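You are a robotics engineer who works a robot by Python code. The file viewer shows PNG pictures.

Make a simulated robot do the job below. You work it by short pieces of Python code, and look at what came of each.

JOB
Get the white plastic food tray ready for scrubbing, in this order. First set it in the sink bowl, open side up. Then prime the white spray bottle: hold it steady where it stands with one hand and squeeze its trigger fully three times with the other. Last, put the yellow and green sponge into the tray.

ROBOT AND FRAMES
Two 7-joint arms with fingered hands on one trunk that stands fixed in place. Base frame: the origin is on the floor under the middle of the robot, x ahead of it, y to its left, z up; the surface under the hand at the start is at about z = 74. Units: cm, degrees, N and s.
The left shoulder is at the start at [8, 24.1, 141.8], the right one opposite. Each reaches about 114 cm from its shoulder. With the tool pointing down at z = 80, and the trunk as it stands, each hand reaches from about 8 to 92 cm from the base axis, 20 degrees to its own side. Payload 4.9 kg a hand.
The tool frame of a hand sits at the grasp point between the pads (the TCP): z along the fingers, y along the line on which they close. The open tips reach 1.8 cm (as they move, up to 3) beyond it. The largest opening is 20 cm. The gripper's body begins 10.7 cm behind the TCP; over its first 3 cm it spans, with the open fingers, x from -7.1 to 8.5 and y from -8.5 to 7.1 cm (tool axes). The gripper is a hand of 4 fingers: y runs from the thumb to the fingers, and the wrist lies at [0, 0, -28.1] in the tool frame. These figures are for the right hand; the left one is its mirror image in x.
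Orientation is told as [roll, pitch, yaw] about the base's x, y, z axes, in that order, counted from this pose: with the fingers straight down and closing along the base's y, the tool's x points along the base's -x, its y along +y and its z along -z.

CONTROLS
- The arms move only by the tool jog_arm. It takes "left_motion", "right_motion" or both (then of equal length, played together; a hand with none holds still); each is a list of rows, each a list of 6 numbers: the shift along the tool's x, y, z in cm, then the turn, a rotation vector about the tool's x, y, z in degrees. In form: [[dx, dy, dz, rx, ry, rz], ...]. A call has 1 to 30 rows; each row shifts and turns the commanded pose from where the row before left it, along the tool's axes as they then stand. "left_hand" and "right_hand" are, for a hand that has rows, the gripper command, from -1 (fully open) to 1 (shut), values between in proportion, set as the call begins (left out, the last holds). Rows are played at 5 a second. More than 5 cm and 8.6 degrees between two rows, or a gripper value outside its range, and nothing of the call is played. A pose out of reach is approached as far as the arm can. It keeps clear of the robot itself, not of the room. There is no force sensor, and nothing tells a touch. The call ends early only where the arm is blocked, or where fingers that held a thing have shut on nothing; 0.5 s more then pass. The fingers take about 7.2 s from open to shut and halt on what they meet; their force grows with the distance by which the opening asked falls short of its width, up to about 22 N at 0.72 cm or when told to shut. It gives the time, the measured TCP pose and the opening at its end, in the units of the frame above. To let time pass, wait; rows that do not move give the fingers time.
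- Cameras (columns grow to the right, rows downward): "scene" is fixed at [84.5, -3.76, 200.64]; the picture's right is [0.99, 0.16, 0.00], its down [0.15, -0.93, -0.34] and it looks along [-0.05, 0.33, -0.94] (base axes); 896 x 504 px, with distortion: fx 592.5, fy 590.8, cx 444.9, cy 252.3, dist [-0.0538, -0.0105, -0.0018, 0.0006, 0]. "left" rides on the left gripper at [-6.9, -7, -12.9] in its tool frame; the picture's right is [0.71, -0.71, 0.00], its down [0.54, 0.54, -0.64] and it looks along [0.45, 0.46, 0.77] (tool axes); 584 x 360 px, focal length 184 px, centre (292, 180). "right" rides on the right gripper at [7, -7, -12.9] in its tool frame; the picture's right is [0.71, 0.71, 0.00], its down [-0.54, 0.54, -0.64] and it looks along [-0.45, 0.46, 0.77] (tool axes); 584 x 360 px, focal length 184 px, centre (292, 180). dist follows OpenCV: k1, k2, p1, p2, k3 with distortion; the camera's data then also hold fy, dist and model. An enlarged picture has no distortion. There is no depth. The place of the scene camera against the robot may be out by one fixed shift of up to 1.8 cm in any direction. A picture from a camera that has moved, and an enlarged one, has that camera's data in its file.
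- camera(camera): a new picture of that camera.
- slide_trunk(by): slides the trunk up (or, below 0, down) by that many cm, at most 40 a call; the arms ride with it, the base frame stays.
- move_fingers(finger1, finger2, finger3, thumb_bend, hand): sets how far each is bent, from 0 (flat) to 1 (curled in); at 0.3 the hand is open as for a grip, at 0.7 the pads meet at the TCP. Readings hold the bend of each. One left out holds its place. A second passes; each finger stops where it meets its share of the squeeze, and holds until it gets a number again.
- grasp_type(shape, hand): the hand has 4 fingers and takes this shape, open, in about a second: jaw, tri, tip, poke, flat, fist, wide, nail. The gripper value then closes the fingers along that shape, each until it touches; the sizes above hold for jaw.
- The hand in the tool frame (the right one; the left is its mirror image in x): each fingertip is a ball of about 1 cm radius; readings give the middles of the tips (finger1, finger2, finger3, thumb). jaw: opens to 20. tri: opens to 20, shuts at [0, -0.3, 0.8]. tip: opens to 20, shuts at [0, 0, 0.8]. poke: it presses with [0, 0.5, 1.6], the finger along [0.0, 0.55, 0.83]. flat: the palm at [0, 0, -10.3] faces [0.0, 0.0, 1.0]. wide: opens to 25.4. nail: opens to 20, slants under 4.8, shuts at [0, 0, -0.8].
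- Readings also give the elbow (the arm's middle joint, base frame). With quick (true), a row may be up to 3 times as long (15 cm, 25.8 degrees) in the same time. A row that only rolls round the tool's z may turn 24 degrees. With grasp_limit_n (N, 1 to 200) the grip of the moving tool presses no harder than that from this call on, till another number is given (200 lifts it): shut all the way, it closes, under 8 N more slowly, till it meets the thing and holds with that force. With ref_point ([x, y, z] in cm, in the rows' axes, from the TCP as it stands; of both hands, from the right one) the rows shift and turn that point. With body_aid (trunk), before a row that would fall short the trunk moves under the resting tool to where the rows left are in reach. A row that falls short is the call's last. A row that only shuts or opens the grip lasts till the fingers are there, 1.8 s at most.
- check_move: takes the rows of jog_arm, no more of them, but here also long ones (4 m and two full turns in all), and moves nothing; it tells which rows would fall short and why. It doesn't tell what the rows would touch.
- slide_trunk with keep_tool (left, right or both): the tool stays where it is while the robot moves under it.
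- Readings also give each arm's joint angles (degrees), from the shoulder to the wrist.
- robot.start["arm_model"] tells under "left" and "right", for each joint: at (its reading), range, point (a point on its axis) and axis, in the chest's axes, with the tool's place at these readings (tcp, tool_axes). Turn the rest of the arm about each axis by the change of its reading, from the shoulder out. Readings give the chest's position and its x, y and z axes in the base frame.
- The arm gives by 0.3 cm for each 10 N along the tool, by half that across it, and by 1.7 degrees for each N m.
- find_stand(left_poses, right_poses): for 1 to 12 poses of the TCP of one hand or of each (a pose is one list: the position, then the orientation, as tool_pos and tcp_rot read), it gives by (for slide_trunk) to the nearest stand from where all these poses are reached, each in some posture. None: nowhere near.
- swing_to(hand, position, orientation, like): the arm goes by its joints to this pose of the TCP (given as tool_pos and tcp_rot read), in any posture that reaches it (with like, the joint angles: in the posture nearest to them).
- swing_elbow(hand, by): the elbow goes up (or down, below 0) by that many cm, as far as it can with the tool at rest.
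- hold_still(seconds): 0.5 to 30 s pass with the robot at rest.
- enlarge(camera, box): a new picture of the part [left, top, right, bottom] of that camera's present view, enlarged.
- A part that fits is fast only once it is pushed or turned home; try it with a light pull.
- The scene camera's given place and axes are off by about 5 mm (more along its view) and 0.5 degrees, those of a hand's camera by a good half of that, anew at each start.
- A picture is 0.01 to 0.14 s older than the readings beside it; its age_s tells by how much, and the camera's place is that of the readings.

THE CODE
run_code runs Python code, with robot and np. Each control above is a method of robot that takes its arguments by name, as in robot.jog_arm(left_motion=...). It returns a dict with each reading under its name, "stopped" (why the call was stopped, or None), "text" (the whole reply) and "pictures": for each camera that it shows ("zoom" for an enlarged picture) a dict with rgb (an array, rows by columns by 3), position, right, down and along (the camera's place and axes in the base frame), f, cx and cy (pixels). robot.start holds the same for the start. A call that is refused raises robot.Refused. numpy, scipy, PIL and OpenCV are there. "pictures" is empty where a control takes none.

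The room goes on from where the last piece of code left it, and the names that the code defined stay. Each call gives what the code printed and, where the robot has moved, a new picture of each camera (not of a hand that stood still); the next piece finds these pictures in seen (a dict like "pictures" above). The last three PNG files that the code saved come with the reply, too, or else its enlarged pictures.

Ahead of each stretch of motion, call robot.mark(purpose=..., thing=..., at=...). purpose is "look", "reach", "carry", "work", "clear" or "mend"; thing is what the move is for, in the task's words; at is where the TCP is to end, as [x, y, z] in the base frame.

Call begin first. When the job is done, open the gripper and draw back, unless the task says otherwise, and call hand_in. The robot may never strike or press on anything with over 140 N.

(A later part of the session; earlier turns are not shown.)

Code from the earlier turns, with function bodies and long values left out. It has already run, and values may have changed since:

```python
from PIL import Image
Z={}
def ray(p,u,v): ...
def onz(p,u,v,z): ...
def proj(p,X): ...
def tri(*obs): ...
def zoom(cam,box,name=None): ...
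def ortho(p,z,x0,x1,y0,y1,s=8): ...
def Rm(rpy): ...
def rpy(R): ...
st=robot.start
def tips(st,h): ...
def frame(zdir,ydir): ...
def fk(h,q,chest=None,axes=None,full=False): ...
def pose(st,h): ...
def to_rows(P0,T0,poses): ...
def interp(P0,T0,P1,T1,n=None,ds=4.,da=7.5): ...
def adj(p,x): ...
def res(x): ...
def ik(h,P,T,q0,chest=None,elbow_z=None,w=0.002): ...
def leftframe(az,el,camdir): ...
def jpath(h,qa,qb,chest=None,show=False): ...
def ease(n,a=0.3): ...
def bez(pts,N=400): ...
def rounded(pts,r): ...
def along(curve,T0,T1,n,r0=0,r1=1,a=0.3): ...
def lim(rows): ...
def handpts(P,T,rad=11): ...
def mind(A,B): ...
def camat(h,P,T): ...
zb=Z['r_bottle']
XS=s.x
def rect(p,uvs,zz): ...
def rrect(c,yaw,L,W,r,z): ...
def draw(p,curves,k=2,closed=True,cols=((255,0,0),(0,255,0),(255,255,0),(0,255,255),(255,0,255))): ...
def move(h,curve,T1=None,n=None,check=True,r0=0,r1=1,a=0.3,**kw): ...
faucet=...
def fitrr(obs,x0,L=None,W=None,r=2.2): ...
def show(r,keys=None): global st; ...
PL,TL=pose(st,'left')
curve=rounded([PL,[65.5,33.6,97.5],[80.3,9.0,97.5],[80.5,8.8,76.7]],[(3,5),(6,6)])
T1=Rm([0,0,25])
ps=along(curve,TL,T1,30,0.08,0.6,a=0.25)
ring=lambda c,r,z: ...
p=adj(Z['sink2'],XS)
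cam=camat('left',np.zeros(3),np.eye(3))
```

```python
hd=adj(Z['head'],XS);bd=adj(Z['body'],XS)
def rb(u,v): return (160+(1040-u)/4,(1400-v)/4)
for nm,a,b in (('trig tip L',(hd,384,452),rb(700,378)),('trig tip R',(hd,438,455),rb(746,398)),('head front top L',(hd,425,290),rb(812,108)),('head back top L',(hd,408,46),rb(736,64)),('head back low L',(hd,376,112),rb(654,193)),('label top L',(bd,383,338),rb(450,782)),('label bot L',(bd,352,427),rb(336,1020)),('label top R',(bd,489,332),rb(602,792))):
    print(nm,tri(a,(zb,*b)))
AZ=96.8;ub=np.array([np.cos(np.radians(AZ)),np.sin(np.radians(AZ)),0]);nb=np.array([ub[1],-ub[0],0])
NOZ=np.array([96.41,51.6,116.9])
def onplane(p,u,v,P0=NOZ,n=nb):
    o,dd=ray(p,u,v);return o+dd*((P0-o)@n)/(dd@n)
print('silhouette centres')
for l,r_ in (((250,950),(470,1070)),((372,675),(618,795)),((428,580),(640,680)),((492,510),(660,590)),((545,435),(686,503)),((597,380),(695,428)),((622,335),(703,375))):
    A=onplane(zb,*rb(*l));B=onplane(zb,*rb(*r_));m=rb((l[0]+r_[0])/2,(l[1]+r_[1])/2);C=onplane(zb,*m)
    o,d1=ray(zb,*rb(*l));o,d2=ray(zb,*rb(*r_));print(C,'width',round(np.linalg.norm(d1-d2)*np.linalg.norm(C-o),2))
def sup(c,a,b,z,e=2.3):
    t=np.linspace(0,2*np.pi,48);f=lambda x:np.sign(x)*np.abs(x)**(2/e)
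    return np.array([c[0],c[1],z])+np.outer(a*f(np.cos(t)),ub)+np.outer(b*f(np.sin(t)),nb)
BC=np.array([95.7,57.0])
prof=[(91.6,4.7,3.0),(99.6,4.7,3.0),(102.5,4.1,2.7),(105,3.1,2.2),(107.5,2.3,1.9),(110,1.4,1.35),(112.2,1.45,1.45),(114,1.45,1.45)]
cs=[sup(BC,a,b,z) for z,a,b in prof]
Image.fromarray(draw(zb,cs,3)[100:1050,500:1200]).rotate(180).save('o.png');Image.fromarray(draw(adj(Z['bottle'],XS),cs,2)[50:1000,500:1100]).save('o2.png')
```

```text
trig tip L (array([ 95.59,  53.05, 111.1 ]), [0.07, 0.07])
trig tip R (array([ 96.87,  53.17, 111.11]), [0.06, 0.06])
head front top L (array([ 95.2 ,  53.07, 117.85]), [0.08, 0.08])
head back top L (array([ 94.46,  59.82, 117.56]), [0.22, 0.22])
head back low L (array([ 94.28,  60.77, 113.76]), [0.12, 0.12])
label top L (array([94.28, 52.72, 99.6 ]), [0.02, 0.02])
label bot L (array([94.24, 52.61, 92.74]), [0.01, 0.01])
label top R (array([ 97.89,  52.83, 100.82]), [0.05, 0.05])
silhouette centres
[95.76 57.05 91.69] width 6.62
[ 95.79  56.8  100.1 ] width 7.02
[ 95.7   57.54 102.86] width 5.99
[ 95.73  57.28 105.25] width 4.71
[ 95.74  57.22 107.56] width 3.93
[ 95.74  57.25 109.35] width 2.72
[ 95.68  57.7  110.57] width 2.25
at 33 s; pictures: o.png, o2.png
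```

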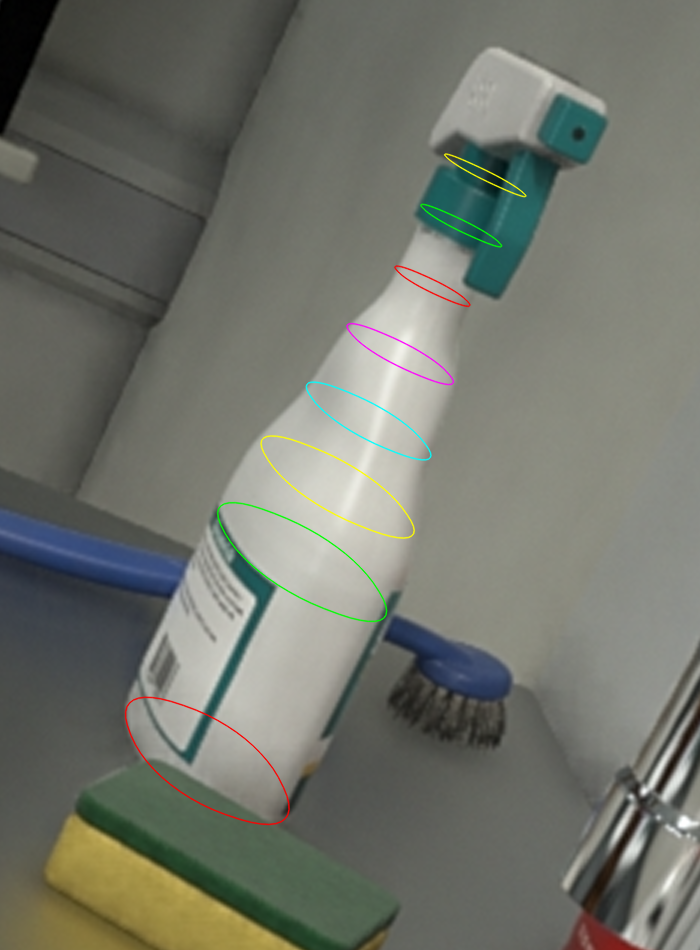

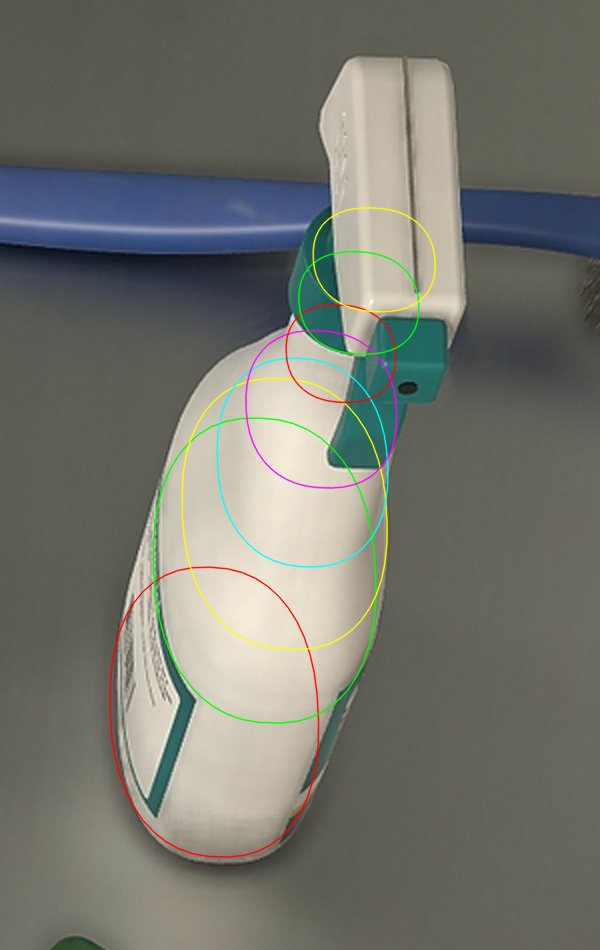

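```python
def rightframe(az,el):
    z=np.array([np.cos(np.radians(az))*np.cos(np.radians(el)),np.sin(np.radians(az))*np.cos(np.radians(el)),np.sin(np.radians(el))])
    return frame(z,[-np.sin(np.radians(az)),np.cos(np.radians(az)),0])
def handsph(h,P,T,rads):
    o=[];sx=1 if h=='right' else -1
    for (dx,dy),r in zip(((sx,0),(0,1),(-sx,0),(0,-1)),rads):
        J=np.array([[5.5,-10.8,1.5],[np.interp(r,[1,5.86,7.7,11],[6.5,8.4,9.0,9.15]),-5.5,1.5],[np.interp(r,[1,5.86,7.7,11],[3,7.3,9.0,10.4]),-1.9,1.3],[r,0.8,1.05]])
        for i in range(3):
            for s in np.linspace(0,1,5):
                j=J[i]+(J[i+1]-J[i])*s;o.append([dx*j[0],dy*j[0],j[1],j[2]])
    for a in np.linspace(0,2*np.pi,12,endpoint=False): o.append([4.5*np.cos(a),4.5*np.sin(a),-13.6,3.2])
    o+=[[0,0,-19,4.2],[0,0,-23,4],[7*sx,-7,-13.3,1.6],[5.5*sx,-5.5,-15,1.4]]
    o=np.array(o,float);o[:,:3]=P+o[:,:3]@T.T;return o
def armsph(h,q,chest):
    p=fk(h,q,chest,full=True)[2]
    return np.array([list(p[1]+(p[3]-p[1])*s)+[6.5] for s in np.linspace(.2,1,9)]+[list(p[3]+(p[5]-p[3])*s)+[5.5-s] for s in np.linspace(.1,1,10)])
def gap(A,B): return float((np.linalg.norm(A[:,None,:3]-B[None,:,:3],axis=2)-A[:,None,3]-B[None,:,3]).min().round(1))
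FA=np.c_[faucet,np.full(len(faucet),1.4)]
def cgap(A):
    m=A[A[:,0]+A[:,3]>52.5]
    return float((np.hypot(np.maximum(52.5-m[:,0],0),m[:,2]-90.8)-m[:,3]).min().round(1)) if len(m) else 99
def sim(pl,pr,ql,qr,chests,rl_=[10]*4,rr_=[11]*4,every=2):
    ql=np.array(ql,float);qr=np.array(qr,float)
    for i,(a,b) in enumerate(zip(pl,pr)):
        c=chests[i] if np.ndim(chests)==2 else chests
        ql,e1,el=ik('left',*a,ql,chest=c,w=0.01);qr,e2,er=ik('right',*b,qr,chest=c,w=0.01)
        if i%every==every-1 or i==len(pl)-1:
            HL,HR,AL,AR=handsph('left',*a,rl_),handsph('right',*b,rr_),armsph('left',ql,c),armsph('right',qr,c)
            print(i,'L',a[0].round(0),ql.round(0),el.round(0),'R',b[0].round(0),qr.round(0),er.round(0),'err',max(e1,e2),'hh',gap(HL,HR),'aa',gap(np.vstack([AL,HL]),np.vstack([AR,HR])),'fau',gap(HL,FA),gap(np.vstack([HR,AR]),FA),'ctr',cgap(AL),cgap(AR))
    return ql,qr
PL,TL=pose(st,'left');PR,TR=pose(st,'right');ch=np.array(st['chest position'])
TLg=leftframe(2,-8,[0,0,1]);PLg=np.array([95.0,57.15,99.8]);PLp=np.array([86.5,56.9,104.5])
TRp=rightframe(41.5,20.7);TIP=np.array(st['right_fingertips'][0])
PRp=np.array([92,37,112])-TRp@TIP
print(PRp,np.linalg.norm(PRp-28.07*TRp[:,2]-[8,-24,141.8]))
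pl=along(rounded([PL,[80,9.5,101],[80,56.7,108],PLp],[(9,12),(22,5)]),TL,TLg,30,0.36,0.95,a=0.2)
pr=[(PR,TR)]*9+along(bez([PR,[68,-8,119],[68,15,121],PRp]),TR,TRp,21)
ql,qr=sim(pl,pr,st['left_joint angles'],st['right_joint angles'],ch)
print('trunk');ql,qr=sim([pl[-1]]*10,[pr[-1]]*10,ql,qr,np.array([ch-[0,0,3*(i+1)] for i in range(10)]),every=5)
print('grasp');ql,qr=sim(interp(PLp,TLg,PLg,TLg,4),[pr[-1]]*4,ql,qr,ch-[0,0,30])
print('press');ql,qr=sim([(PLg-[.8,.7,0],TLg)]*8,interp(PRp,TRp,np.array([95.2,53.8,112])-TRp@TIP,TRp,8),ql,qr,ch-[0,0,30],rl_=[6.5,8.7,8.7,6.5])
rl,rr=to_rows(PL,TL,pl),to_rows(PR,TR,pr);print(lim(rl),lim(rr))
print(robot.check_move(left_motion=rl,right_motion=rr)['text'])
# hands' closeness, tested at a nearer place
off=np.array([-8,-12,20.])
a=[pl[9],pl[19],pl[-1],(PLg+off,TLg),(PLg+off,TLg),(PLg+off,TLg)]
b=[pr[9],pr[19],(PRp+off,TRp),(PRp+off,TRp),(np.array([96.2,51,112])-TRp@TIP+off,TRp),(np.array([96,54.6,112])-TRp@TIP+off,TRp)]
print(robot.check_move(left_motion=to_rows(PL,TL,a),right_motion=to_rows(PR,TR,b))['text'])
```

```text
[ 88.56  33.95 121.93] 78.99763551010871
1 L [80.  9. 77.] [-37.  66. 102.  49. -78. -66.  99.] [ 43.   2. 123.] R [ 79. -22. 118.] [ 56.  68. -72. 106.  72. -74. -89.] [ 35. -57. 126.] err 0.0 hh 24.2 aa 15.3 fau 11.0 13.5 ctr 10.4 37.5
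3 L [80.  9. 80.] [-40.  69. 102.  54. -78. -69.  96.] [ 42.   0. 125.] R [ 79. -22. 118.] [ 56.  68. -72. 106.  72. -74. -89.] [ 35. -57. 126.] err 0.0 hh 22.5 aa 14.3 fau 9.2 13.5 ctr 13.6 37.5
5 L [80.  9. 86.] [-43.  73. 101.  62. -79. -72.  92.] [ 42.  -2. 128.] R [ 79. -22. 118.] [ 56.  68. -72. 106.  72. -74. -89.] [ 35. -57. 126.] err 0.0 hh 20.3 aa 13.6 fau 7.5 13.5 ctr 19.1 37.5
7 L [80.  9. 92.] [-45.  77. 100.  68. -80. -76.  90.] [ 42.  -4. 131.] R [ 79. -22. 118.] [ 56.  68. -72. 106.  72. -74. -89.] [ 35. -57. 126.] err 0.0 hh 18.8 aa 14.2 fau 5.5 13.5 ctr 25.1 37.5
9 L [80. 11. 98.] [-45.  80.  98.  73. -82. -80.  86.] [ 42.  -5. 134.] R [ 79. -22. 118.] [ 56.  68. -72. 107.  71. -74. -88.] [ 35. -57. 126.] err 0.0 hh 17.8 aa 16.4 fau 5.2 13.3 ctr 30.8 37.4
11 L [ 80.  16. 101.] [-44.  83.  96.  79. -82. -81.  80.] [ 43.  -4. 136.] R [ 77. -20. 118.] [ 57.  66. -73. 111.  69. -72. -86.] [ 34. -57. 124.] err 0.0 hh 19.9 aa 18.0 fau 7.3 12.3 ctr 34.3 36.4
13 L [ 80.  21. 103.] [-45.  83.  97.  92. -71. -75.  68.] [ 42.  -5. 136.] R [ 74. -14. 119.] [ 58.  61. -75. 119.  61. -69. -80.] [ 32. -56. 121.] err 0.0 hh 20.7 aa 16.1 fau 12.1 11.0 ctr 35.1 35.4
15 L [ 80.  27. 104.] [-44.  82.  99. 101. -56. -73.  57.] [ 43.  -4. 135.] R [ 72.  -7. 119.] [ 55.  53. -77. 126.  48. -64. -73.] [ 32. -52. 116.] err 0.0 hh 19.1 aa 10.6 fau 17.6 11.8 ctr 34.1 35.4
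17 L [ 80.  33. 105.] [-40.  81. 101. 107. -41. -74.  47.] [ 44.  -2. 134.] R [ 72.   2. 120.] [ 49.  45. -78. 127.  33. -59. -69.] [ 33. -46. 111.] err 0.0 hh 16.6 aa 5.1 fau 23.6 8.0 ctr 32.1 31.8
19 L [ 80.  39. 105.] [-35.  79. 104. 110. -25. -77.  39.] [ 46.   2. 132.] R [ 73.  10. 120.] [ 39.  39. -77. 122.  19. -50. -66.] [ 33. -40. 108.] err 0.0 hh 13.9 aa 1.8 fau 29.6 5.6 ctr 29.2 28.0
21 L [ 80.  45. 106.] [-29.  76. 107. 109. -10. -81.  33.] [ 48.   6. 130.] R [ 76.  17. 121.] [ 26.  35. -70. 112.   6. -37. -62.] [ 34. -33. 106.] err 0.01 hh 12.3 aa 1.3 fau 35.9 8.9 ctr 25.4 22.7
23 L [ 81.  51. 107.] [-21.  74. 111. 104.   3. -84.  29.] [ 49.  12. 128.] R [ 80.  24. 121.] [  9.  34. -57.  97.  -9. -22. -54.] [ 35. -25. 106.] err 0.01 hh 11.5 aa 3.7 fau 42.1 13.1 ctr 20.9 18.1
25 L [ 83.  56. 106.] [-14.  73. 114.  95.  14. -84.  25.] [ 50.  17. 127.] R [ 85.  30. 122.] [-15.  33. -29.  78. -24.  -4. -51.] [ 34. -15. 106.] err 0.03 hh 11.1 aa 7.5 fau 47.3 16.6 ctr 15.7 15.2
27 L [ 86.  57. 105.] [-12.  72. 114.  89.  14. -80.  23.] [ 50.  19. 126.] R [ 88.  33. 122.] [-30.  37.  -8.  65. -24.   9. -60.] [ 34.  -9. 109.] err 0.01 hh 10.6 aa 8.3 fau 47.8 18.4 ctr 13.9 15.1
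29 L [ 86.  57. 104.] [-11.  72. 114.  87.  15. -79.  23.] [ 50.  19. 126.] R [ 89.  34. 122.] [-32.  39.  -4.  60. -24.  13. -63.] [ 35.  -7. 110.] err 0.0 hh 10.5 aa 8.2 fau 47.7 18.9 ctr 13.5 15.3
trunk
4 L [ 86.  57. 104.] [-15.  82. 106.  99.   4. -83.  32.] [ 52.  16. 119.] R [ 89.  34. 122.] [-22.  46. -22.  72. -19.  -5. -55.] [ 40. -10.  98.] err 0.0 hh 10.5 aa 4.4 fau 47.7 18.9 ctr 13.5 7.3
9 L [ 86.  57. 104.] [-16.  92.  96. 104.  -8. -85.  40.] [ 52.  15. 113.] R [ 89.  34. 122.] [-17.  58. -31.  76.  -8. -18. -55.] [ 46. -11.  91.] err 0.0 hh 10.5 aa 2.0 fau 47.7 18.9 ctr 13.5 -0.2
grasp
1 L [ 91.  57. 102.] [-15.  90.  97.  96.  -6. -79.  40.] [ 52.  16. 111.] R [ 89.  34. 122.] [-16.  58. -31.  76.  -8. -18. -55.] [ 46. -11.  91.] err 0.0 hh 11.0 aa 1.8 fau 47.8 18.9 ctr 11.2 -0.2
3 L [ 95.  57. 100.] [-13.  88.  98.  88.  -5. -73.  39.] [ 53.  18. 110.] R [ 89.  34. 122.] [-16.  58. -31.  76.  -8. -18. -55.] [ 46. -11.  91.] err 0.0 hh 11.7 aa 2.1 fau 48.4 18.9 ctr 8.8 -0.2
press
1 L [ 94.  56. 100.] [-14.  89.  98.  90.  -4. -74.  39.] [ 52.  17. 110.] R [ 89.  38. 122.] [-23.  61. -27.  68. -13. -15. -54.] [45. -7. 93.] err 0.0 hh 8.3 aa -0.3 fau 48.1 22.5 ctr 8.8 1.2
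3 L [ 94.  56. 100.] [-14.  89.  98.  90.  -4. -74.  39.] [ 52.  17. 110.] R [ 90.  42. 122.] [-30.  64. -20.  58. -19. -11. -54.] [44. -3. 96.] err 0.01 hh 5.5 aa -2.6 fau 48.1 24.9 ctr 8.8 3.6
5 L [ 94.  56. 100.] [-14.  89.  98.  90.  -4. -74.  39.] [ 52.  17. 110.] R [ 91.  47. 122.] [-38.  69.  -8.  45. -27.  -4. -56.] [ 42.   2. 100.] err 0.02 hh 3.2 aa -5.7 fau 48.1 27.7 ctr 8.8 6.9
7 L [ 94.  56. 100.] [-14.  89.  98.  90.  -4. -74.  39.] [ 52.  17. 110.] R [ 92.  51. 122.] [-45.  80.  16.  23. -31.   9. -74.] [ 40.   6. 108.] err 0.06 hh 1.9 aa -10.8 fau 48.1 30.6 ctr 8.8 13.3
(np.float64(3.0), np.float64(5.84)) (np.float64(4.13), np.float64(4.79))
every row is in reach
left fingertips at the last pose, as now bent (base frame): [[88.2, 64.3, 111.5], [86.2, 64.2, 97.2], [86.7, 49.8, 97.2], [88.7, 49.8, 111.5]]
right fingertips at the last pose, as now bent (base frame): [[92.0, 37.0, 112.0], [81.9, 42.6, 122.1], [86.3, 31.9, 132.3], [96.4, 26.2, 122.2]]
right hand would fall short: row 5, 6 (row 5: the arm would meet the other arm; short by 6.3 cm and 0.0 degrees; the last pose is in reach with the trunk moved by -5.0 cm; with body_aid the robot looks for a place from which the rows are in reach)
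left fingertips at the last pose, as now bent (base frame): [[88.7, 52.6, 126.8], [86.7, 52.5, 112.5], [87.1, 38.1, 112.5], [89.1, 38.1, 126.8]]
right fingertips at the last pose, as now bent (base frame): [[88.0, 42.6, 132.0], [77.9, 48.2, 142.1], [82.2, 37.5, 152.3], [92.4, 31.8, 142.2]]
at 33 s; pictures: scene
```

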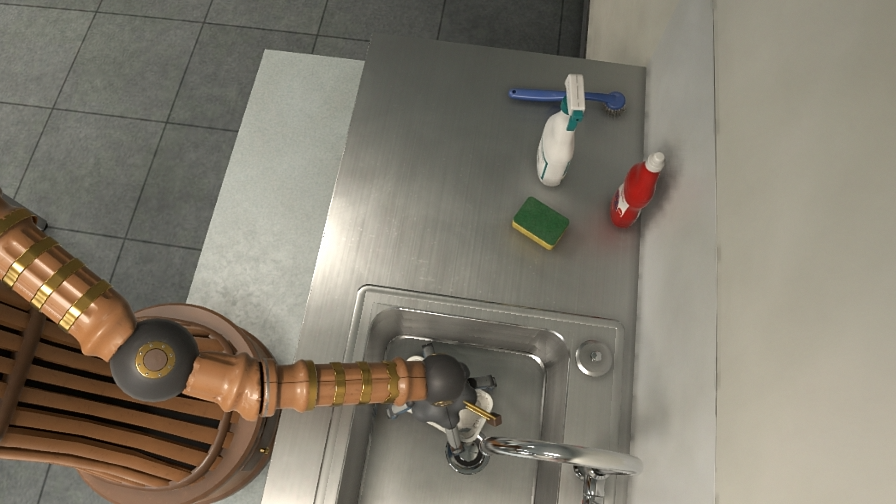

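```python
def track(h,q,poses,chest):
    for i,(P,T) in enumerate(poses): q,e,el=ik(h,P,T,q,chest=chest[i] if np.ndim(chest)==2 else chest,w=0.01)
    return q,el
# gap at which the robot's own check stopped above
def chain(P,T,L,k=6):
    o=[]
    for Pn,Tn in L: o+=interp(P,T,Pn,Tn,k);P,T=Pn,Tn
    return o
A=chain(PL,TL,a[:5],9);B=chain(PR,TR,b[:5],9)
ql,_=track('left',st['left_joint angles'],A[:36],ch);qr,_=track('right',st['right_joint angles'],B[:36],ch)
sim(A[36:],B[36:],ql,qr,ch,every=1)
print('---')
ql,el=track('left',st['left_joint angles'],pl,ch);qr=np.array(st['right_joint angles'])
chs=np.array([ch-[0,0,3*(i+1)] for i in range(10)]);cl=chs[-1]
print('trunk');ql,qr=sim([pl[-1]]*10,[(PR,TR)]*10,ql,qr,chs,every=5)
for ez in (120,125,130,133,136,139):
    q,e,el=ik('left',*pl[-1],ql,chest=cl,elbow_z=ez);print(ez,q,e,el)
    if ez==133: ql2=q
pr2=along(bez([PR,[68,-8,119],[68,15,121],PRp+[1,7,0]]),TR,TRp,24)
print('grasp');ql,qr=sim(interp(PLp,TLg,PLg,TLg,24),pr2,ql2,qr,cl)
print('press');ql,qr=sim([(PLg-[.8,.7,0],TLg)]*8,interp(*pr2[-1],np.array([95.2,53.8,112])-TRp@TIP,TRp,8),ql,qr,cl,rl_=[6.5,8.7,8.7,6.5])
```

```text
0 L [ 87.  45. 120.] [-29.  83. 108. 108.   7. -78.  32.] [ 49.   6. 135.] R [ 81.  24. 142.] [  2.  42. -45. 100. -11. -22. -50.] [ 40. -23. 111.] err 0.0 hh 10.2 aa 0.5 fau 36.1 16.0 ctr 28.8 23.7
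1 L [ 87.  45. 120.] [-29.  83. 108. 108.   7. -78.  32.] [ 49.   6. 135.] R [ 81.  25. 142.] [ -1.  43. -44.  98. -13. -21. -50.] [ 41. -21. 111.] err 0.0 hh 8.8 aa 0.6 fau 36.1 16.8 ctr 28.8 23.8
2 L [ 87.  45. 120.] [-29.  83. 108. 108.   7. -78.  32.] [ 49.   6. 135.] R [ 82.  27. 142.] [ -3.  43. -42.  95. -15. -20. -49.] [ 41. -20. 111.] err 0.0 hh 7.4 aa 0.5 fau 36.1 17.6 ctr 28.8 24.1
3 L [ 87.  45. 120.] [-29.  83. 108. 108.   7. -78.  32.] [ 49.   6. 135.] R [ 82.  28. 142.] [ -6.  44. -40.  93. -17. -20. -48.] [ 41. -18. 112.] err 0.0 hh 6.0 aa 0.5 fau 36.1 18.6 ctr 28.8 22.5
4 L [ 87.  45. 120.] [-29.  83. 108. 108.   7. -78.  32.] [ 49.   6. 135.] R [ 83.  30. 142.] [ -9.  45. -38.  90. -18. -19. -47.] [ 41. -17. 112.] err 0.0 hh 4.8 aa 0.6 fau 36.1 19.6 ctr 28.8 22.8
5 L [ 87.  45. 120.] [-29.  83. 108. 108.   7. -78.  32.] [ 49.   6. 135.] R [ 83.  31. 142.] [-11.  46. -37.  88. -20. -18. -46.] [ 41. -15. 113.] err 0.0 hh 3.8 aa 0.6 fau 36.1 20.7 ctr 28.8 23.1
6 L [ 87.  45. 120.] [-29.  83. 108. 108.   7. -78.  32.] [ 49.   6. 135.] R [ 84.  33. 142.] [-14.  46. -35.  85. -22. -17. -46.] [ 41. -14. 113.] err 0.0 hh 3.0 aa 0.3 fau 36.1 21.8 ctr 28.8 23.5
7 L [ 87.  45. 120.] [-29.  83. 108. 108.   7. -78.  32.] [ 49.   6. 135.] R [ 84.  34. 142.] [-17.  47. -32.  82. -24. -16. -45.] [ 41. -12. 114.] err 0.0 hh 2.4 aa 0.1 fau 36.1 23.0 ctr 28.8 23.9
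8 L [ 87.  45. 120.] [-29.  83. 108. 108.   7. -78.  32.] [ 49.   6. 135.] R [ 85.  36. 142.] [-19.  48. -30.  79. -26. -15. -44.] [ 41. -11. 115.] err 0.0 hh 2.0 aa -0.3 fau 36.1 24.3 ctr 28.8 24.3
---
trunk
4 L [ 86.  57. 104.] [-15.  82. 106.  99.   4. -83.  32.] [ 52.  16. 119.] R [ 79. -22. 118.] [ 52.  80. -62. 103.  82. -81. -85.] [ 38. -57. 121.] err 0.0 hh 62.0 aa 28.5 fau 47.7 13.5 ctr 13.5 32.8
9 L [ 86.  57. 104.] [-16.  92.  96. 104.  -8. -85.  40.] [ 52.  15. 113.] R [ 79. -22. 118.] [ 48.  92. -54.  94.  91. -88. -85.] [ 41. -55. 116.] err 0.0 hh 62.0 aa 27.4 fau 47.7 13.5 ctr 13.5 27.5
120 [-14.38 101.79 104.65 103.61 -14.55 -82.46  29.24] 0.0 [ 51.73  16.52 119.98]
125 [-11.93 108.97 111.84 103.61 -19.18 -80.1   21.37] 0.0 [ 50.78  18.46 124.96]
130 [ -7.93 116.47 120.61 103.62 -23.91 -76.8   12.86] 0.0 [ 49.2   21.4  129.93]
133 [ -4.32 121.17 127.25 103.62 -26.85 -74.19   7.18] 0.0 [ 47.82  23.82 132.9 ]
136 [ -1.55 124.   131.9  103.62 -28.63 -72.36   3.54] 0.0 [ 46.82  25.54 134.62]
139 [ -1.56 124.   131.89 103.62 -28.63 -72.35   3.55] 0.01 [ 46.82  25.54 134.62]
grasp
1 L [ 87.  57. 104.] [ -4. 120. 128. 102. -26. -74.   7.] [ 48.  24. 132.] R [ 78. -21. 118.] [ 48.  92. -53.  96.  91. -88. -84.] [ 40. -56. 115.] err 0.0 hh 61.3 aa 38.2 fau 47.7 13.0 ctr 13.1 27.2
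3 L [ 88.  57. 104.] [ -4. 120. 128. 101. -26. -73.   7.] [ 48.  24. 132.] R [ 76. -18. 118.] [ 49.  90. -53. 102.  89. -85. -79.] [ 40. -56. 114.] err 0.0 hh 58.8 aa 34.8 fau 47.7 11.7 ctr 12.7 28.5
5 L [ 89.  57. 103.] [ -4. 119. 128. 100. -26. -72.   8.] [ 49.  24. 131.] R [ 74. -13. 119.] [ 48.  88. -52. 111.  84. -80. -70.] [ 41. -55. 112.] err 0.0 hh 53.7 aa 28.5 fau 47.7 10.7 ctr 12.3 26.9
7 L [ 89.  57. 103.] [ -4. 118. 129.  99. -25. -72.   8.] [ 49.  24. 131.] R [ 72.  -5. 119.] [ 43.  86. -54. 118.  74. -74. -59.] [ 43. -53. 111.] err 0.0 hh 47.1 aa 21.3 fau 47.8 11.9 ctr 11.9 27.2
9 L [ 90.  57. 103.] [ -3. 118. 129.  98. -25. -71.   8.] [ 49.  24. 130.] R [ 72.   3. 120.] [ 36.  84. -57. 121.  60. -70. -51.] [ 46. -48. 109.] err 0.0 hh 40.1 aa 15.2 fau 47.8 7.2 ctr 11.5 12.9
11 L [ 91.  57. 102.] [ -3. 117. 129.  96. -24. -70.   8.] [ 49.  25. 130.] R [ 73.  11. 120.] [ 28.  81. -60. 120.  45. -66. -45.] [ 49. -42. 107.] err 0.0 hh 33.3 aa 11.1 fau 47.8 6.0 ctr 11.2 9.9
13 L [ 91.  57. 102.] [ -3. 116. 130.  95. -24. -70.   8.] [ 49.  25. 129.] R [ 76.  18. 121.] [ 20.  78. -62. 114.  29. -60. -41.] [ 51. -36. 104.] err 0.0 hh 26.9 aa 9.2 fau 47.9 9.9 ctr 10.8 6.9
15 L [ 92.  57. 101.] [ -3. 116. 130.  94. -24. -69.   8.] [ 50.  25. 129.] R [ 79.  26. 121.] [ 11.  74. -63. 104.  15. -52. -38.] [ 52. -29. 101.] err 0.0 hh 20.8 aa 8.6 fau 48.0 14.7 ctr 10.4 4.1
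17 L [ 93.  57. 101.] [ -2. 115. 130.  92. -23. -68.   8.] [ 50.  25. 128.] R [ 83.  32. 122.] [  1.  71. -60.  90.  -1. -40. -34.] [ 51. -22.  99.] err 0.01 hh 14.4 aa 8.7 fau 48.1 19.0 ctr 10.0 1.9
19 L [ 94.  57. 101.] [ -2. 114. 131.  91. -23. -67.   9.] [ 50.  25. 128.] R [ 87.  38. 122.] [ -9.  69. -53.  76. -16. -28. -28.] [ 50. -15.  98.] err 0.01 hh 8.5 aa 8.5 fau 48.2 22.7 ctr 9.6 1.0
21 L [ 94.  57. 100.] [ -2. 114. 131.  90. -23. -67.   9.] [ 50.  25. 127.] R [ 89.  40. 122.] [-16.  67. -45.  66. -29. -20. -23.] [ 48. -10.  97.] err 0.01 hh 5.9 aa 5.9 fau 48.3 23.1 ctr 9.2 1.4
23 L [ 95.  57. 100.] [ -2. 113. 131.  88. -22. -66.   9.] [ 50.  26. 127.] R [ 90.  41. 122.] [-19.  67. -41.  62. -34. -17. -21.] [47. -8. 97.] err 0.0 hh 5.5 aa 5.5 fau 48.4 23.4 ctr 8.8 1.8
press
1 L [ 94.  56. 100.] [ -2. 114. 131.  90. -22. -67.   8.] [ 50.  25. 127.] R [ 90.  43. 122.] [-24.  68. -36.  56. -41. -14. -18.] [46. -5. 98.] err 0.01 hh 4.8 aa 4.8 fau 48.1 24.8 ctr 8.8 3.3
3 L [ 94.  56. 100.] [ -2. 114. 131.  90. -22. -67.   8.] [ 50.  25. 127.] R [ 91.  46. 122.] [-30.  70. -28.  48. -51. -10. -14.] [ 45.  -1. 100.] err 0.02 hh 3.5 aa 3.5 fau 48.1 26.5 ctr 8.8 6.1
5 L [ 94.  56. 100.] [ -2. 114. 131.  90. -22. -67.   8.] [ 50.  25. 127.] R [ 91.  48. 122.] [-40.  72.  -3.  39. -70.  -1. -17.] [ 41.   4. 102.] err 0.12 hh 2.5 aa 2.5 fau 48.1 28.9 ctr 8.8 8.8
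7 L [ 94.  56. 100.] [ -2. 114. 131.  90. -22. -67.   8.] [ 50.  25. 127.] R [ 92.  51. 122.] [-49.  81.  33.  24. -63.  11. -59.] [ 39.   7. 108.] err 0.1 hh 1.9 aa 1.9 fau 48.1 30.8 ctr 8.8 13.7
at 33 s; pictures: none, as the robot has not moved
```

```python
import re
def probe(PLg_,TLg_,TR_,tip,goal,off=np.array([-6,-6,20.]),N=14,back=np.array([0.,-14,0])):
    a=[pl[9],pl[19],(PLg_+off,TLg_),(PLg_+off,TLg_)]+[(PLg_+off,TLg_)]*N
    s0=goal+back-TR_@tip+off
    b=[(PR,TR),(PR,TR),pr[19],(s0,TR_)]+[(s0-back*(i+1)/N,TR_) for i in range(N)]
    t=robot.check_move(left_motion=to_rows(PL,TL,a),right_motion=to_rows(PR,TR,b))['text']
    t='\n'.join(l for l in t.split('\n') if 'fingertips' not in l)
    m=re.search(r'\(row (\d+)',t);k=int(m.group(1))-1 if m else len(a)-1
    return 'gap %.1f/%.1f '%(gap(handsph('left',*a[k-1],[10.2]*4),handsph('right',*b[k-1],[11]*4)),gap(handsph('left',*a[k],[10.2]*4),handsph('right',*b[k],[11]*4)))+t[:260]
G=np.array([96,54.6,112.])
for off in ([-8,-12,20],[-6,-6,20],[-4,-8,30],[-15,-3,25],[0,-20,15]):
    print(off,probe(PLg,TLg,TRp,TIP,G,np.array(off,float)))
```

```text
[-8, -12, 20] gap 3.2/2.7 right hand would fall short: row 12, 15, 16, 17, 18 (row 12: the arm would meet the other arm; short by 0.9 cm and 0.0 degrees; the last pose is in reach with the trunk moved by -5.0 cm; with body_aid the robot looks for a place from which the rows are in reac
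[-6, -6, 20] gap 3.7/3.2 right hand would fall short: row 11, 14, 15, 16, 17, 18 (row 11: the arm would meet the other arm; short by 0.6 cm and 0.0 degrees; the last pose is in reach with the trunk moved by -15.0 cm; with body_aid the robot looks for a place from which the rows are in
[-4, -8, 30] gap 1.8/1.7 right hand would fall short: row 16 (row 16: the arm would meet the other arm; short by 0.8 cm and 0.0 degrees; the last pose is in reach with the trunk moved by -5.0 cm; with body_aid the robot looks for a place from which the rows are in reach)
[-15, -3, 25] gap 27.1/8.3 right hand would fall short: row 4, 5, 6, 7, 8, 9, 10, 11, 12, 13, 14, 15, 16, 17, 18 (row 4: the arm would meet the other arm; short by 19.7 cm and 18.0 degrees; the last pose is in reach with the trunk moved by 5.0 cm; with body_aid the robot looks for a pla
[0, -20, 15] gap 1.6/1.5 every row is in reach
at 33 s; pictures: scene
```

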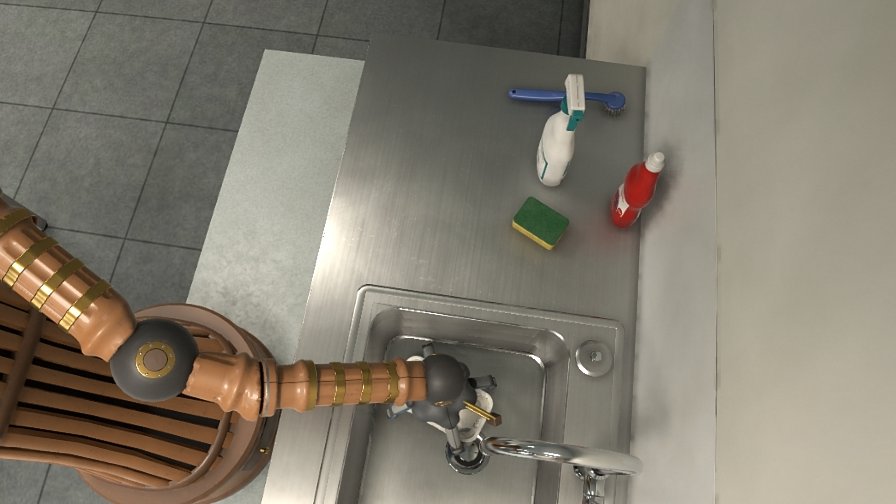

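```python
up=along(rounded([PL,[80,9.5,101],[79,19,102.5]],[(8,8)]),TL,TL,12)
qa,el=track('left',st['left_joint angles'],up,ch);print(qa,el)
for ez in (138,141,144,147):
    qb,e,el=ik('left',PLp,TLg,[5,90,135,87,0,-80,0],chest=ch,elbow_z=ez);print(ez,qb,e,el,jpath('left',qa,qb,ch),'-> low trunk',*track('left',qb,[(PLp,TLg)]*10,chs))
    if ez==144: qB=qb
jpath('left',qa,qB,ch,show=True)
qr0,_=track('right',st['right_joint angles'],[(PR,TR)]*10,chs)
PRp2=np.array([94.5,45.5,112.2])-TRp@TIP
for nm,ez in (('as is',None),('up',128),('up',134)):
  q0=qr0 if ez is None else ik('right',PR,TR,qr0,chest=cl,elbow_z=ez)[0]
  for r0,zz in ((0,120),(0.4,120),(0.4,128),(0,135)):
    p=along(bez([PR,[66,-8,zz],[66,15,zz],PRp2]),TR,TRp,24,r0,1)+interp(PRp2,TRp,np.array([95.2,53.8,112])-TRp@TIP,TRp,8)
    q=q0;cg=[];fg=[];qs_=[]
    for P,T in p:
        q,e,el=ik('right',P,T,q,chest=cl,w=0.01);cg.append(cgap(armsph('right',q,cl)));fg.append(gap(handsph('right',P,T,[11]*4),FA));qs_.append(q)
    print(nm,ez,r0,zz,'ctr',min(cg),'fau',min(fg),qs_[23].round(0),qs_[-4].round(0),qs_[-1].round(0))
```

```text
[-42.06  83.28  95.67  79.74 -83.87 -83.45  76.71] [ 43.81  -3.05 136.15]
138 [  0.6   88.77 135.4   86.76  -3.82 -81.     0.34] 0.0 [ 52.73  26.99 138.  ] (np.float64(7.1), np.float64(99.1)) -> low trunk [ -8.24 115.99 120.   103.61 -23.61 -77.04  13.41] [ 49.32  21.19 129.62]
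141 [  5.49  93.01 142.83  86.77  -9.56 -80.18  -6.67] 0.0 [ 52.51  30.38 140.97] (np.float64(6.5), np.float64(98.8)) -> low trunk [ -2.93 122.66 129.62 103.62 -27.78 -73.26   5.29] [ 47.31  24.7  133.81]
144 [  8.35  95.05 147.    86.8  -12.64 -79.44 -10.42] 0.02 [ 52.17  32.34 142.41] (np.float64(6.4), np.float64(98.4)) -> low trunk [ -1.54 124.   131.92 103.61 -28.62 -72.36   3.53] [ 46.82  25.55 134.62]
147 [  8.33  95.12 147.    86.87 -12.69 -79.39 -10.42] 0.06 [ 52.17  32.33 142.46] (np.float64(6.4), np.float64(98.5)) -> low trunk [ -1.54 124.   131.92 103.61 -28.62 -72.36   3.53] [ 46.82  25.55 134.62]
0.0 [ 78.55  19.   102.9 ] [ 0. -0. -1.] [ 43.81  -3.05 136.15] [ 78.48  19.14 130.97]
0.1 [ 79.48  20.7  100.65] [ 0.06 -0.17 -0.98] [ 46.04   0.11 136.71] [ 77.82  25.4  128.27]
0.2 [80.7  22.52 99.2 ] [ 0.15 -0.31 -0.94] [ 47.97   3.42 137.28] [ 76.54  31.14 125.59]
0.3 [82.17 24.68 98.49] [ 0.26 -0.41 -0.87] [ 49.6    6.86 137.86] [ 74.76  36.29 122.95]
0.4 [83.77 27.37 98.44] [ 0.4  -0.48 -0.78] [ 50.91  10.41 138.45] [ 72.61  40.82 120.4 ]
0.5 [85.35 30.72 98.93] [ 0.54 -0.5  -0.68] [ 51.91  14.03 139.05] [ 70.21  44.72 117.97]
0.6 [86.69 34.78 99.83] [ 0.68 -0.47 -0.57] [ 52.59  17.7  139.68] [ 67.69  48.01 115.7 ]
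0.7 [ 87.6   39.55 101.01] [ 0.8  -0.4  -0.45] [ 52.95  21.4  140.33] [ 65.14  50.71 113.62]
0.8 [ 87.89  44.93 102.34] [ 0.9  -0.28 -0.34] [ 53.    25.08 140.99] [ 62.68  52.89 111.77]
0.9 [ 87.41  50.78 103.68] [ 0.96 -0.14 -0.23] [ 52.73  28.74 141.69] [ 60.36  54.6  110.16]
1.0 [ 86.05  56.9  104.92] [ 0.99  0.03 -0.14] [ 52.17  32.34 142.41] [ 58.27  55.93 108.83]
as is None 0 120 ctr 2.1 fau 7.0 [-23.  69. -37.  55. -40. -13. -17.] [-38.  71.  -9.  40. -69.  -3. -13.] [-49.  81.  34.  23. -64.  12. -59.]
as is None 0.4 120 ctr 3.5 fau 7.1 [-21.  70. -41.  55. -43. -15. -11.] [-33.  73. -26.  40. -74.  -8.   7.] [-35.  82. -45.  23. -98. -15.  51.]
as is None 0.4 128 ctr 3.6 fau 8.8 [-21.  70. -42.  55. -43. -15. -10.] [-32.  73. -28.  40. -74.  -9.   9.] [-34.  82. -46.  23. -97. -15.  50.]
as is None 0 135 ctr 3.2 fau 11.5 [-22.  69. -39.  55. -41. -14. -14.] [-35.  72. -18.  40. -74.  -5.  -0.] [ -35.   82.  -42.   23. -101.  -14.   51.]
up 128 0 120 ctr 6.5 fau 7.0 [-16.  77. -60.  55. -46. -21.  10.] [-25.  80. -57.  40. -63. -18.  26.] [-33.  85. -63.  23. -80. -19.  51.]
up 128 0.4 120 ctr 8.1 fau 7.1 [-14.  80. -67.  55. -46. -24.  17.] [-24.  82. -65.  40. -60. -21.  30.] [-32.  87. -70.  23. -75. -20.  52.]
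up 128 0.4 128 ctr 7.6 fau 8.8 [-15.  79. -65.  55. -46. -23.  15.] [-24.  81. -62.  40. -61. -20.  29.] [-32.  86. -68.  23. -76. -20.  52.]
up 128 0 135 ctr 7.5 fau 11.5 [-15.  78. -64.  55. -46. -23.  14.] [-24.  81. -62.  40. -61. -20.  28.] [-32.  86. -68.  23. -77. -19.  52.]
up 134 0 120 ctr 8.4 fau 7.0 [-14.  80. -68.  55. -46. -24.  18.] [-24.  82. -66.  40. -59. -21.  31.] [-32.  87. -71.  23. -74. -20.  52.]
up 134 0.4 120 ctr 8.3 fau 7.1 [-14.  80. -68.  55. -46. -24.  17.] [-24.  82. -65.  40. -59. -21.  30.] [-32.  87. -71.  23. -74. -20.  52.]
up 134 0.4 128 ctr 7.6 fau 8.8 [-15.  79. -65.  55. -46. -23.  15.] [-24.  81. -62.  40. -61. -20.  29.] [-32.  86. -68.  23. -76. -20.  52.]
up 134 0 135 ctr 8.3 fau 11.5 [-14.  80. -68.  55. -46. -24.  17.] [-24.  82. -66.  40. -59. -21.  30.] [-32.  87. -71.  23. -74. -20.  52.]
at 33 s; pictures: none, as the robot has not moved
```

```python
PL,TL=pose(st,'left')
PLp=np.array([85.5,56.8,105.5])
pl=along(rounded([PL,[80.1,9.1,101],[79,56.5,107],PLp],[(9,12),(22,5)]),TL,TLg,30,0.36,0.95,a=0.2)
print([cgap(handsph('left',P,T,[10.2]*4)) for P,T in pl[8:]],min(gap(handsph('left',P,T,[10.2]*4),FA) for P,T in pl))
rl=to_rows(PL,TL,pl);print(lim(rl));c=robot.check_move(left_motion=rl)['text'];assert c.startswith('every'),c
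robot.mark(purpose='reach',thing='white spray bottle',at=[95,57.2,99.8])
show(robot.jog_arm(left_motion=rl,left_hand=-0.88))
```

```text
[2.0, 4.7, 6.9, 8.0, 8.1, 7.9, 7.5, 7.2, 6.9, 6.7, 6.6, 6.5, 6.5, 6.5, 6.7, 6.8, 7.0, 7.1, 6.9, 6.6, 6.5, 6.4] 4.2
(np.float64(2.97), np.float64(5.84))
stopped: None t 39.3
left [85.56, 56.94, 105.42] [-78.7, -44.6, 83.8] open 18.61 [0.32, 0.32, 0.32, 0.33] 
   tips [[-10.48, -0.05, 0.78], [-0.03, 10.37, 0.85], [10.45, 0.04, 0.82], [0.01, -10.32, 0.88]] 
   q [-11.4, 73.5, 114.8, 89.4, 13.2, -81.1, 21.8] elbow [50.23, 19.4, 127.38]
right [78.94, -21.86, 117.98] [-0.1, -38.0, 42.1] open 19.98 [0.3, 0.3, 0.3, 0.3] 
   tips [[10.91, 0.01, 0.79], [0.01, 10.82, 0.81], [-10.85, 0.06, 0.87], [0.02, -10.96, 0.77]] 
   q [56.5, 67.8, -72.3, 106.5, 71.5, -73.9, -89.2] elbow [34.45, -57.0, 126.01]
chest [0.78, -0.01, 141.79]
at 39 s; pictures: scene, left
```

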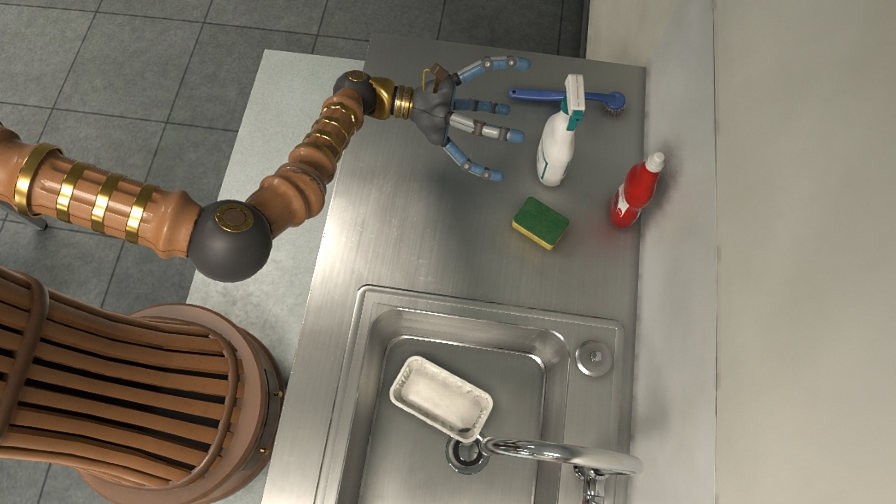

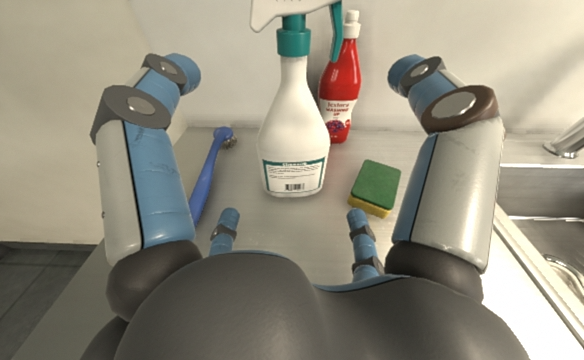

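```python
S2=dict(seen);st2=st
zoom('left',[235,0,375,85],'l_head')
zoom('left',[230,40,360,205],'l_body')
zoom('left',[335,150,415,225],'l_sponge')
```

```text
at 39 s; pictures: 108_zoom.png, 109_zoom.png, 110_zoom.png
```

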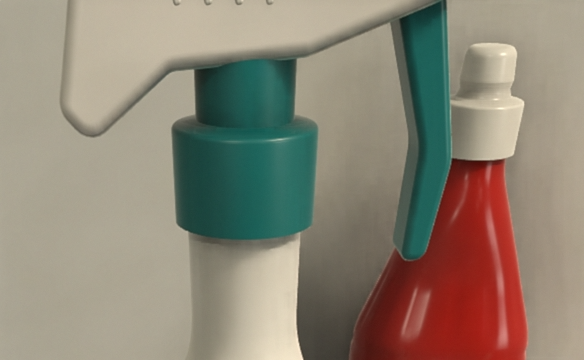

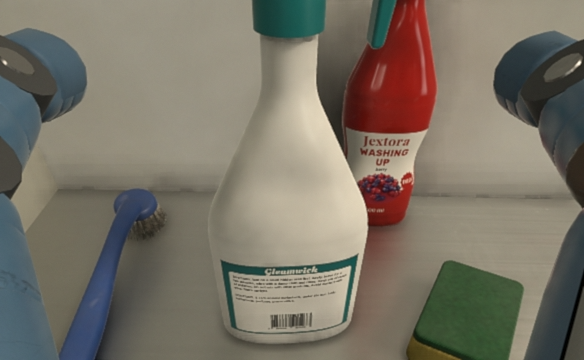

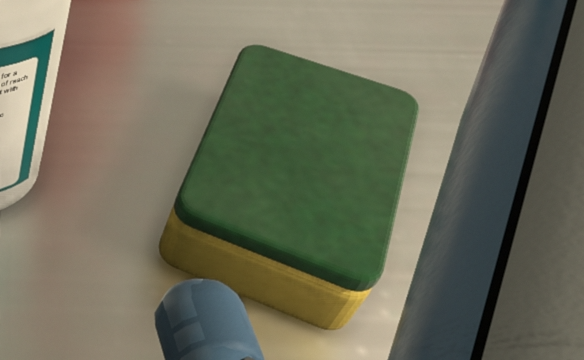

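```python
lh,lb=Z['l_head'],Z['l_body']
print('tip L',tri((lh,412,260),(hd,384,452),(zb,*rb(700,378))),tri((lh,412,260),(zb,*rb(700,378))))
print('label top',tri((lb,358,254),(bd,383,338),(zb,*rb(450,782))))
print('label bot',tri((lb,347,322),(bd,352,427),(zb,*rb(336,1020))))
print('head tail',tri((lh,80,132),(hd,376,112),(zb,*rb(654,193))))
for nm,p,uvs in (('trig front',lh,[(447,0),(449,80),(451,150),(440,205),(427,250)]),('trig back',lh,[(390,22),(401,90),(409,145),(393,245)]),('collar',lh,[(172,128),(319,125),(177,225),(312,225)]),('neck',lh,[(190,290),(298,290)]),('front',lb,[(317,85),(335,125),(345,160),(360,190),(368,225),(361,270),(352,320)]),('back',lb,[(261,90),(246,125),(233,160),(217,190),(208,228),(215,275),(226,325)])):
    print(nm,[onplane(p,*uv).round(2).tolist() for uv in uvs])
print('base near',[onz(lb,290,344,zz) for zz in (90.5,91)])
ob=[(Z['l_sponge'],[(238,57),(210,123),(180,192),(270,46),(335,68),(400,90),(417,115),(402,190),(386,262)],1),
    (adj(Z['sponge'],XS),[(205,146),(170,195),(140,240),(240,139),(320,191),(405,245),(412,278),(380,323),(345,372)],1)]
x,f=fitrr(ob,[95,43,-26,93.8,9.3,6.5],r=0.8);print('sponge',x,f);SP=x
```

```text
tip L (array([ 95.59,  53.08, 111.09]), [0.01, 0.07, 0.07]) (array([ 95.66,  53.08, 111.08]), [0.01, 0.01])
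label top (array([94.29, 52.59, 99.72]), [0.09, 0.06, 0.09])
label bot (array([94.26, 52.52, 92.84]), [0.09, 0.05, 0.07])
head tail (array([ 94.26,  60.6 , 113.78]), [0.12, 0.18, 0.1])
trig front [[96.24, 53.05, 115.54], [96.27, 52.75, 114.3], [96.31, 52.46, 113.08], [96.3, 52.5, 112.04], [96.29, 52.65, 111.11]]
trig back [[96.1, 54.17, 115.22], [96.15, 53.77, 114.15], [96.19, 53.44, 113.19], [96.18, 53.51, 111.24]]
collar [[95.56, 58.73, 113.58], [95.94, 55.51, 113.58], [95.56, 58.73, 111.78], [95.94, 55.53, 111.7]]
neck [[95.59, 58.49, 110.4], [95.91, 55.79, 110.32]]
front [[95.92, 55.74, 109.4], [96.05, 54.65, 107.36], [96.14, 53.89, 105.31], [96.27, 52.74, 103.29], [96.38, 51.83, 100.58], [96.39, 51.73, 96.48], [96.4, 51.69, 90.68]]
back [[95.59, 58.52, 109.26], [95.48, 59.38, 107.56], [95.38, 60.25, 105.63], [95.24, 61.37, 103.78], [95.14, 62.29, 101.06], [95.12, 62.39, 96.89], [95.14, 62.24, 91.18]]
base near [array([93.85, 56.91, 90.5 ]), array([93.48, 56.91, 91.  ])]
sponge [ 94.82  43.23 -27.28  94.28   9.45   6.35] [ 0.01 -0.01 -0.01  0.06 -0.01 -0.07 -0.02  0.02  0.02  0.05 -0.   -0.05  0.02 -0.01 -0.   -0.   -0.01  0.02]
at 39 s; pictures: none, as the robot has not moved
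```

```python
robot.mark(purpose='reach',thing='white spray bottle',at=[95.6,57.1,100.3])
show(robot.slide_trunk(by=-29.5,keep_tool='both'))
assert st['stopped'] is None
show(robot.swing_elbow(hand='left',by=round(133.5-st['left_elbow'][2],1)))
print(st['text'])
```

```text
stopped: None t 44.2
left [85.63, 56.89, 105.5] [-78.6, -44.5, 83.8] open 18.61 [0.32, 0.32, 0.32, 0.33] 
   tips [[-10.48, -0.05, 0.78], [-0.03, 10.37, 0.85], [10.45, 0.04, 0.82], [0.01, -10.32, 0.88]] 
   q [-16.6, 93.8, 96.8, 105.4, -9.2, -85.7, 37.9] elbow [51.9, 15.24, 115.04]
right [78.98, -21.86, 117.99] [0.0, -38.0, 42.1] open 19.98 [0.3, 0.3, 0.3, 0.3] 
   tips [[10.91, 0.01, 0.79], [0.01, 10.82, 0.81], [-10.85, 0.06, 0.87], [0.02, -10.96, 0.77]] 
   q [48.4, 91.2, -53.7, 94.4, 90.9, -88.0, -85.3] elbow [40.14, -55.16, 115.94]
chest [0.71, -0.07, 112.5]
stopped: None t 46.2
left [85.47, 57.01, 105.38] [-78.8, -44.7, 83.9] open 18.61 [0.32, 0.32, 0.32, 0.33] 
   tips [[-10.48, -0.05, 0.78], [-0.03, 10.37, 0.85], [10.45, 0.04, 0.82], [0.01, -10.32, 0.88]] 
   q [-4.9, 122.1, 126.6, 105.4, -27.1, -75.3, 6.6] elbow [47.16, 23.83, 133.75]
right [78.98, -21.85, 117.94] [-0.1, -38.0, 42.1] open 19.98 [0.3, 0.3, 0.3, 0.3] 
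   tips [[10.91, 0.01, 0.79], [0.01, 10.82, 0.81], [-10.85, 0.06, 0.87], [0.02, -10.96, 0.77]] 
   q [48.3, 91.5, -53.6, 94.2, 91.1, -88.1, -85.3] elbow [40.04, -55.22, 115.63]
chest [0.58, 0.07, 112.25]
time: 46.2
left_tool_pos: [85.47, 57.01, 105.38]
left_tcp_rot: [-78.8, -44.7, 83.9]
left_opening: 18.61
left_shape: jaw
left_bend: [0.32, 0.32, 0.32, 0.33]
left_fingertips: [[-10.48, -0.05, 0.78], [-0.03, 10.37, 0.85], [10.45, 0.04, 0.82], [0.01, -10.32, 0.88]]
left_joint angles: [-4.9, 122.1, 126.6, 105.4, -27.1, -75.3, 6.6]
left_elbow: [47.16, 23.83, 133.75]
right_tool_pos: [78.98, -21.85, 117.94]
right_tcp_rot: [-0.1, -38.0, 42.1]
right_opening: 19.98
right_shape: jaw
right_bend: [0.3, 0.3, 0.3, 0.3]
right_fingertips: [[10.91, 0.01, 0.79], [0.01, 10.82, 0.81], [-10.85, 0.06, 0.87], [0.02, -10.96, 0.77]]
right_joint angles: [48.3, 91.5, -53.6, 94.2, 91.1, -88.1, -85.3]
right_elbow: [40.04, -55.22, 115.63]
trunk travel left (down, up): [-14.0, 70.0]
chest position: [0.58, 0.07, 112.25]
chest axes: [[1.0, -0.0001, -0.0052], [0.0001, 1.0, 0.0004], [0.0052, -0.0004, 1.0]]
at 46 s; pictures: scene
```

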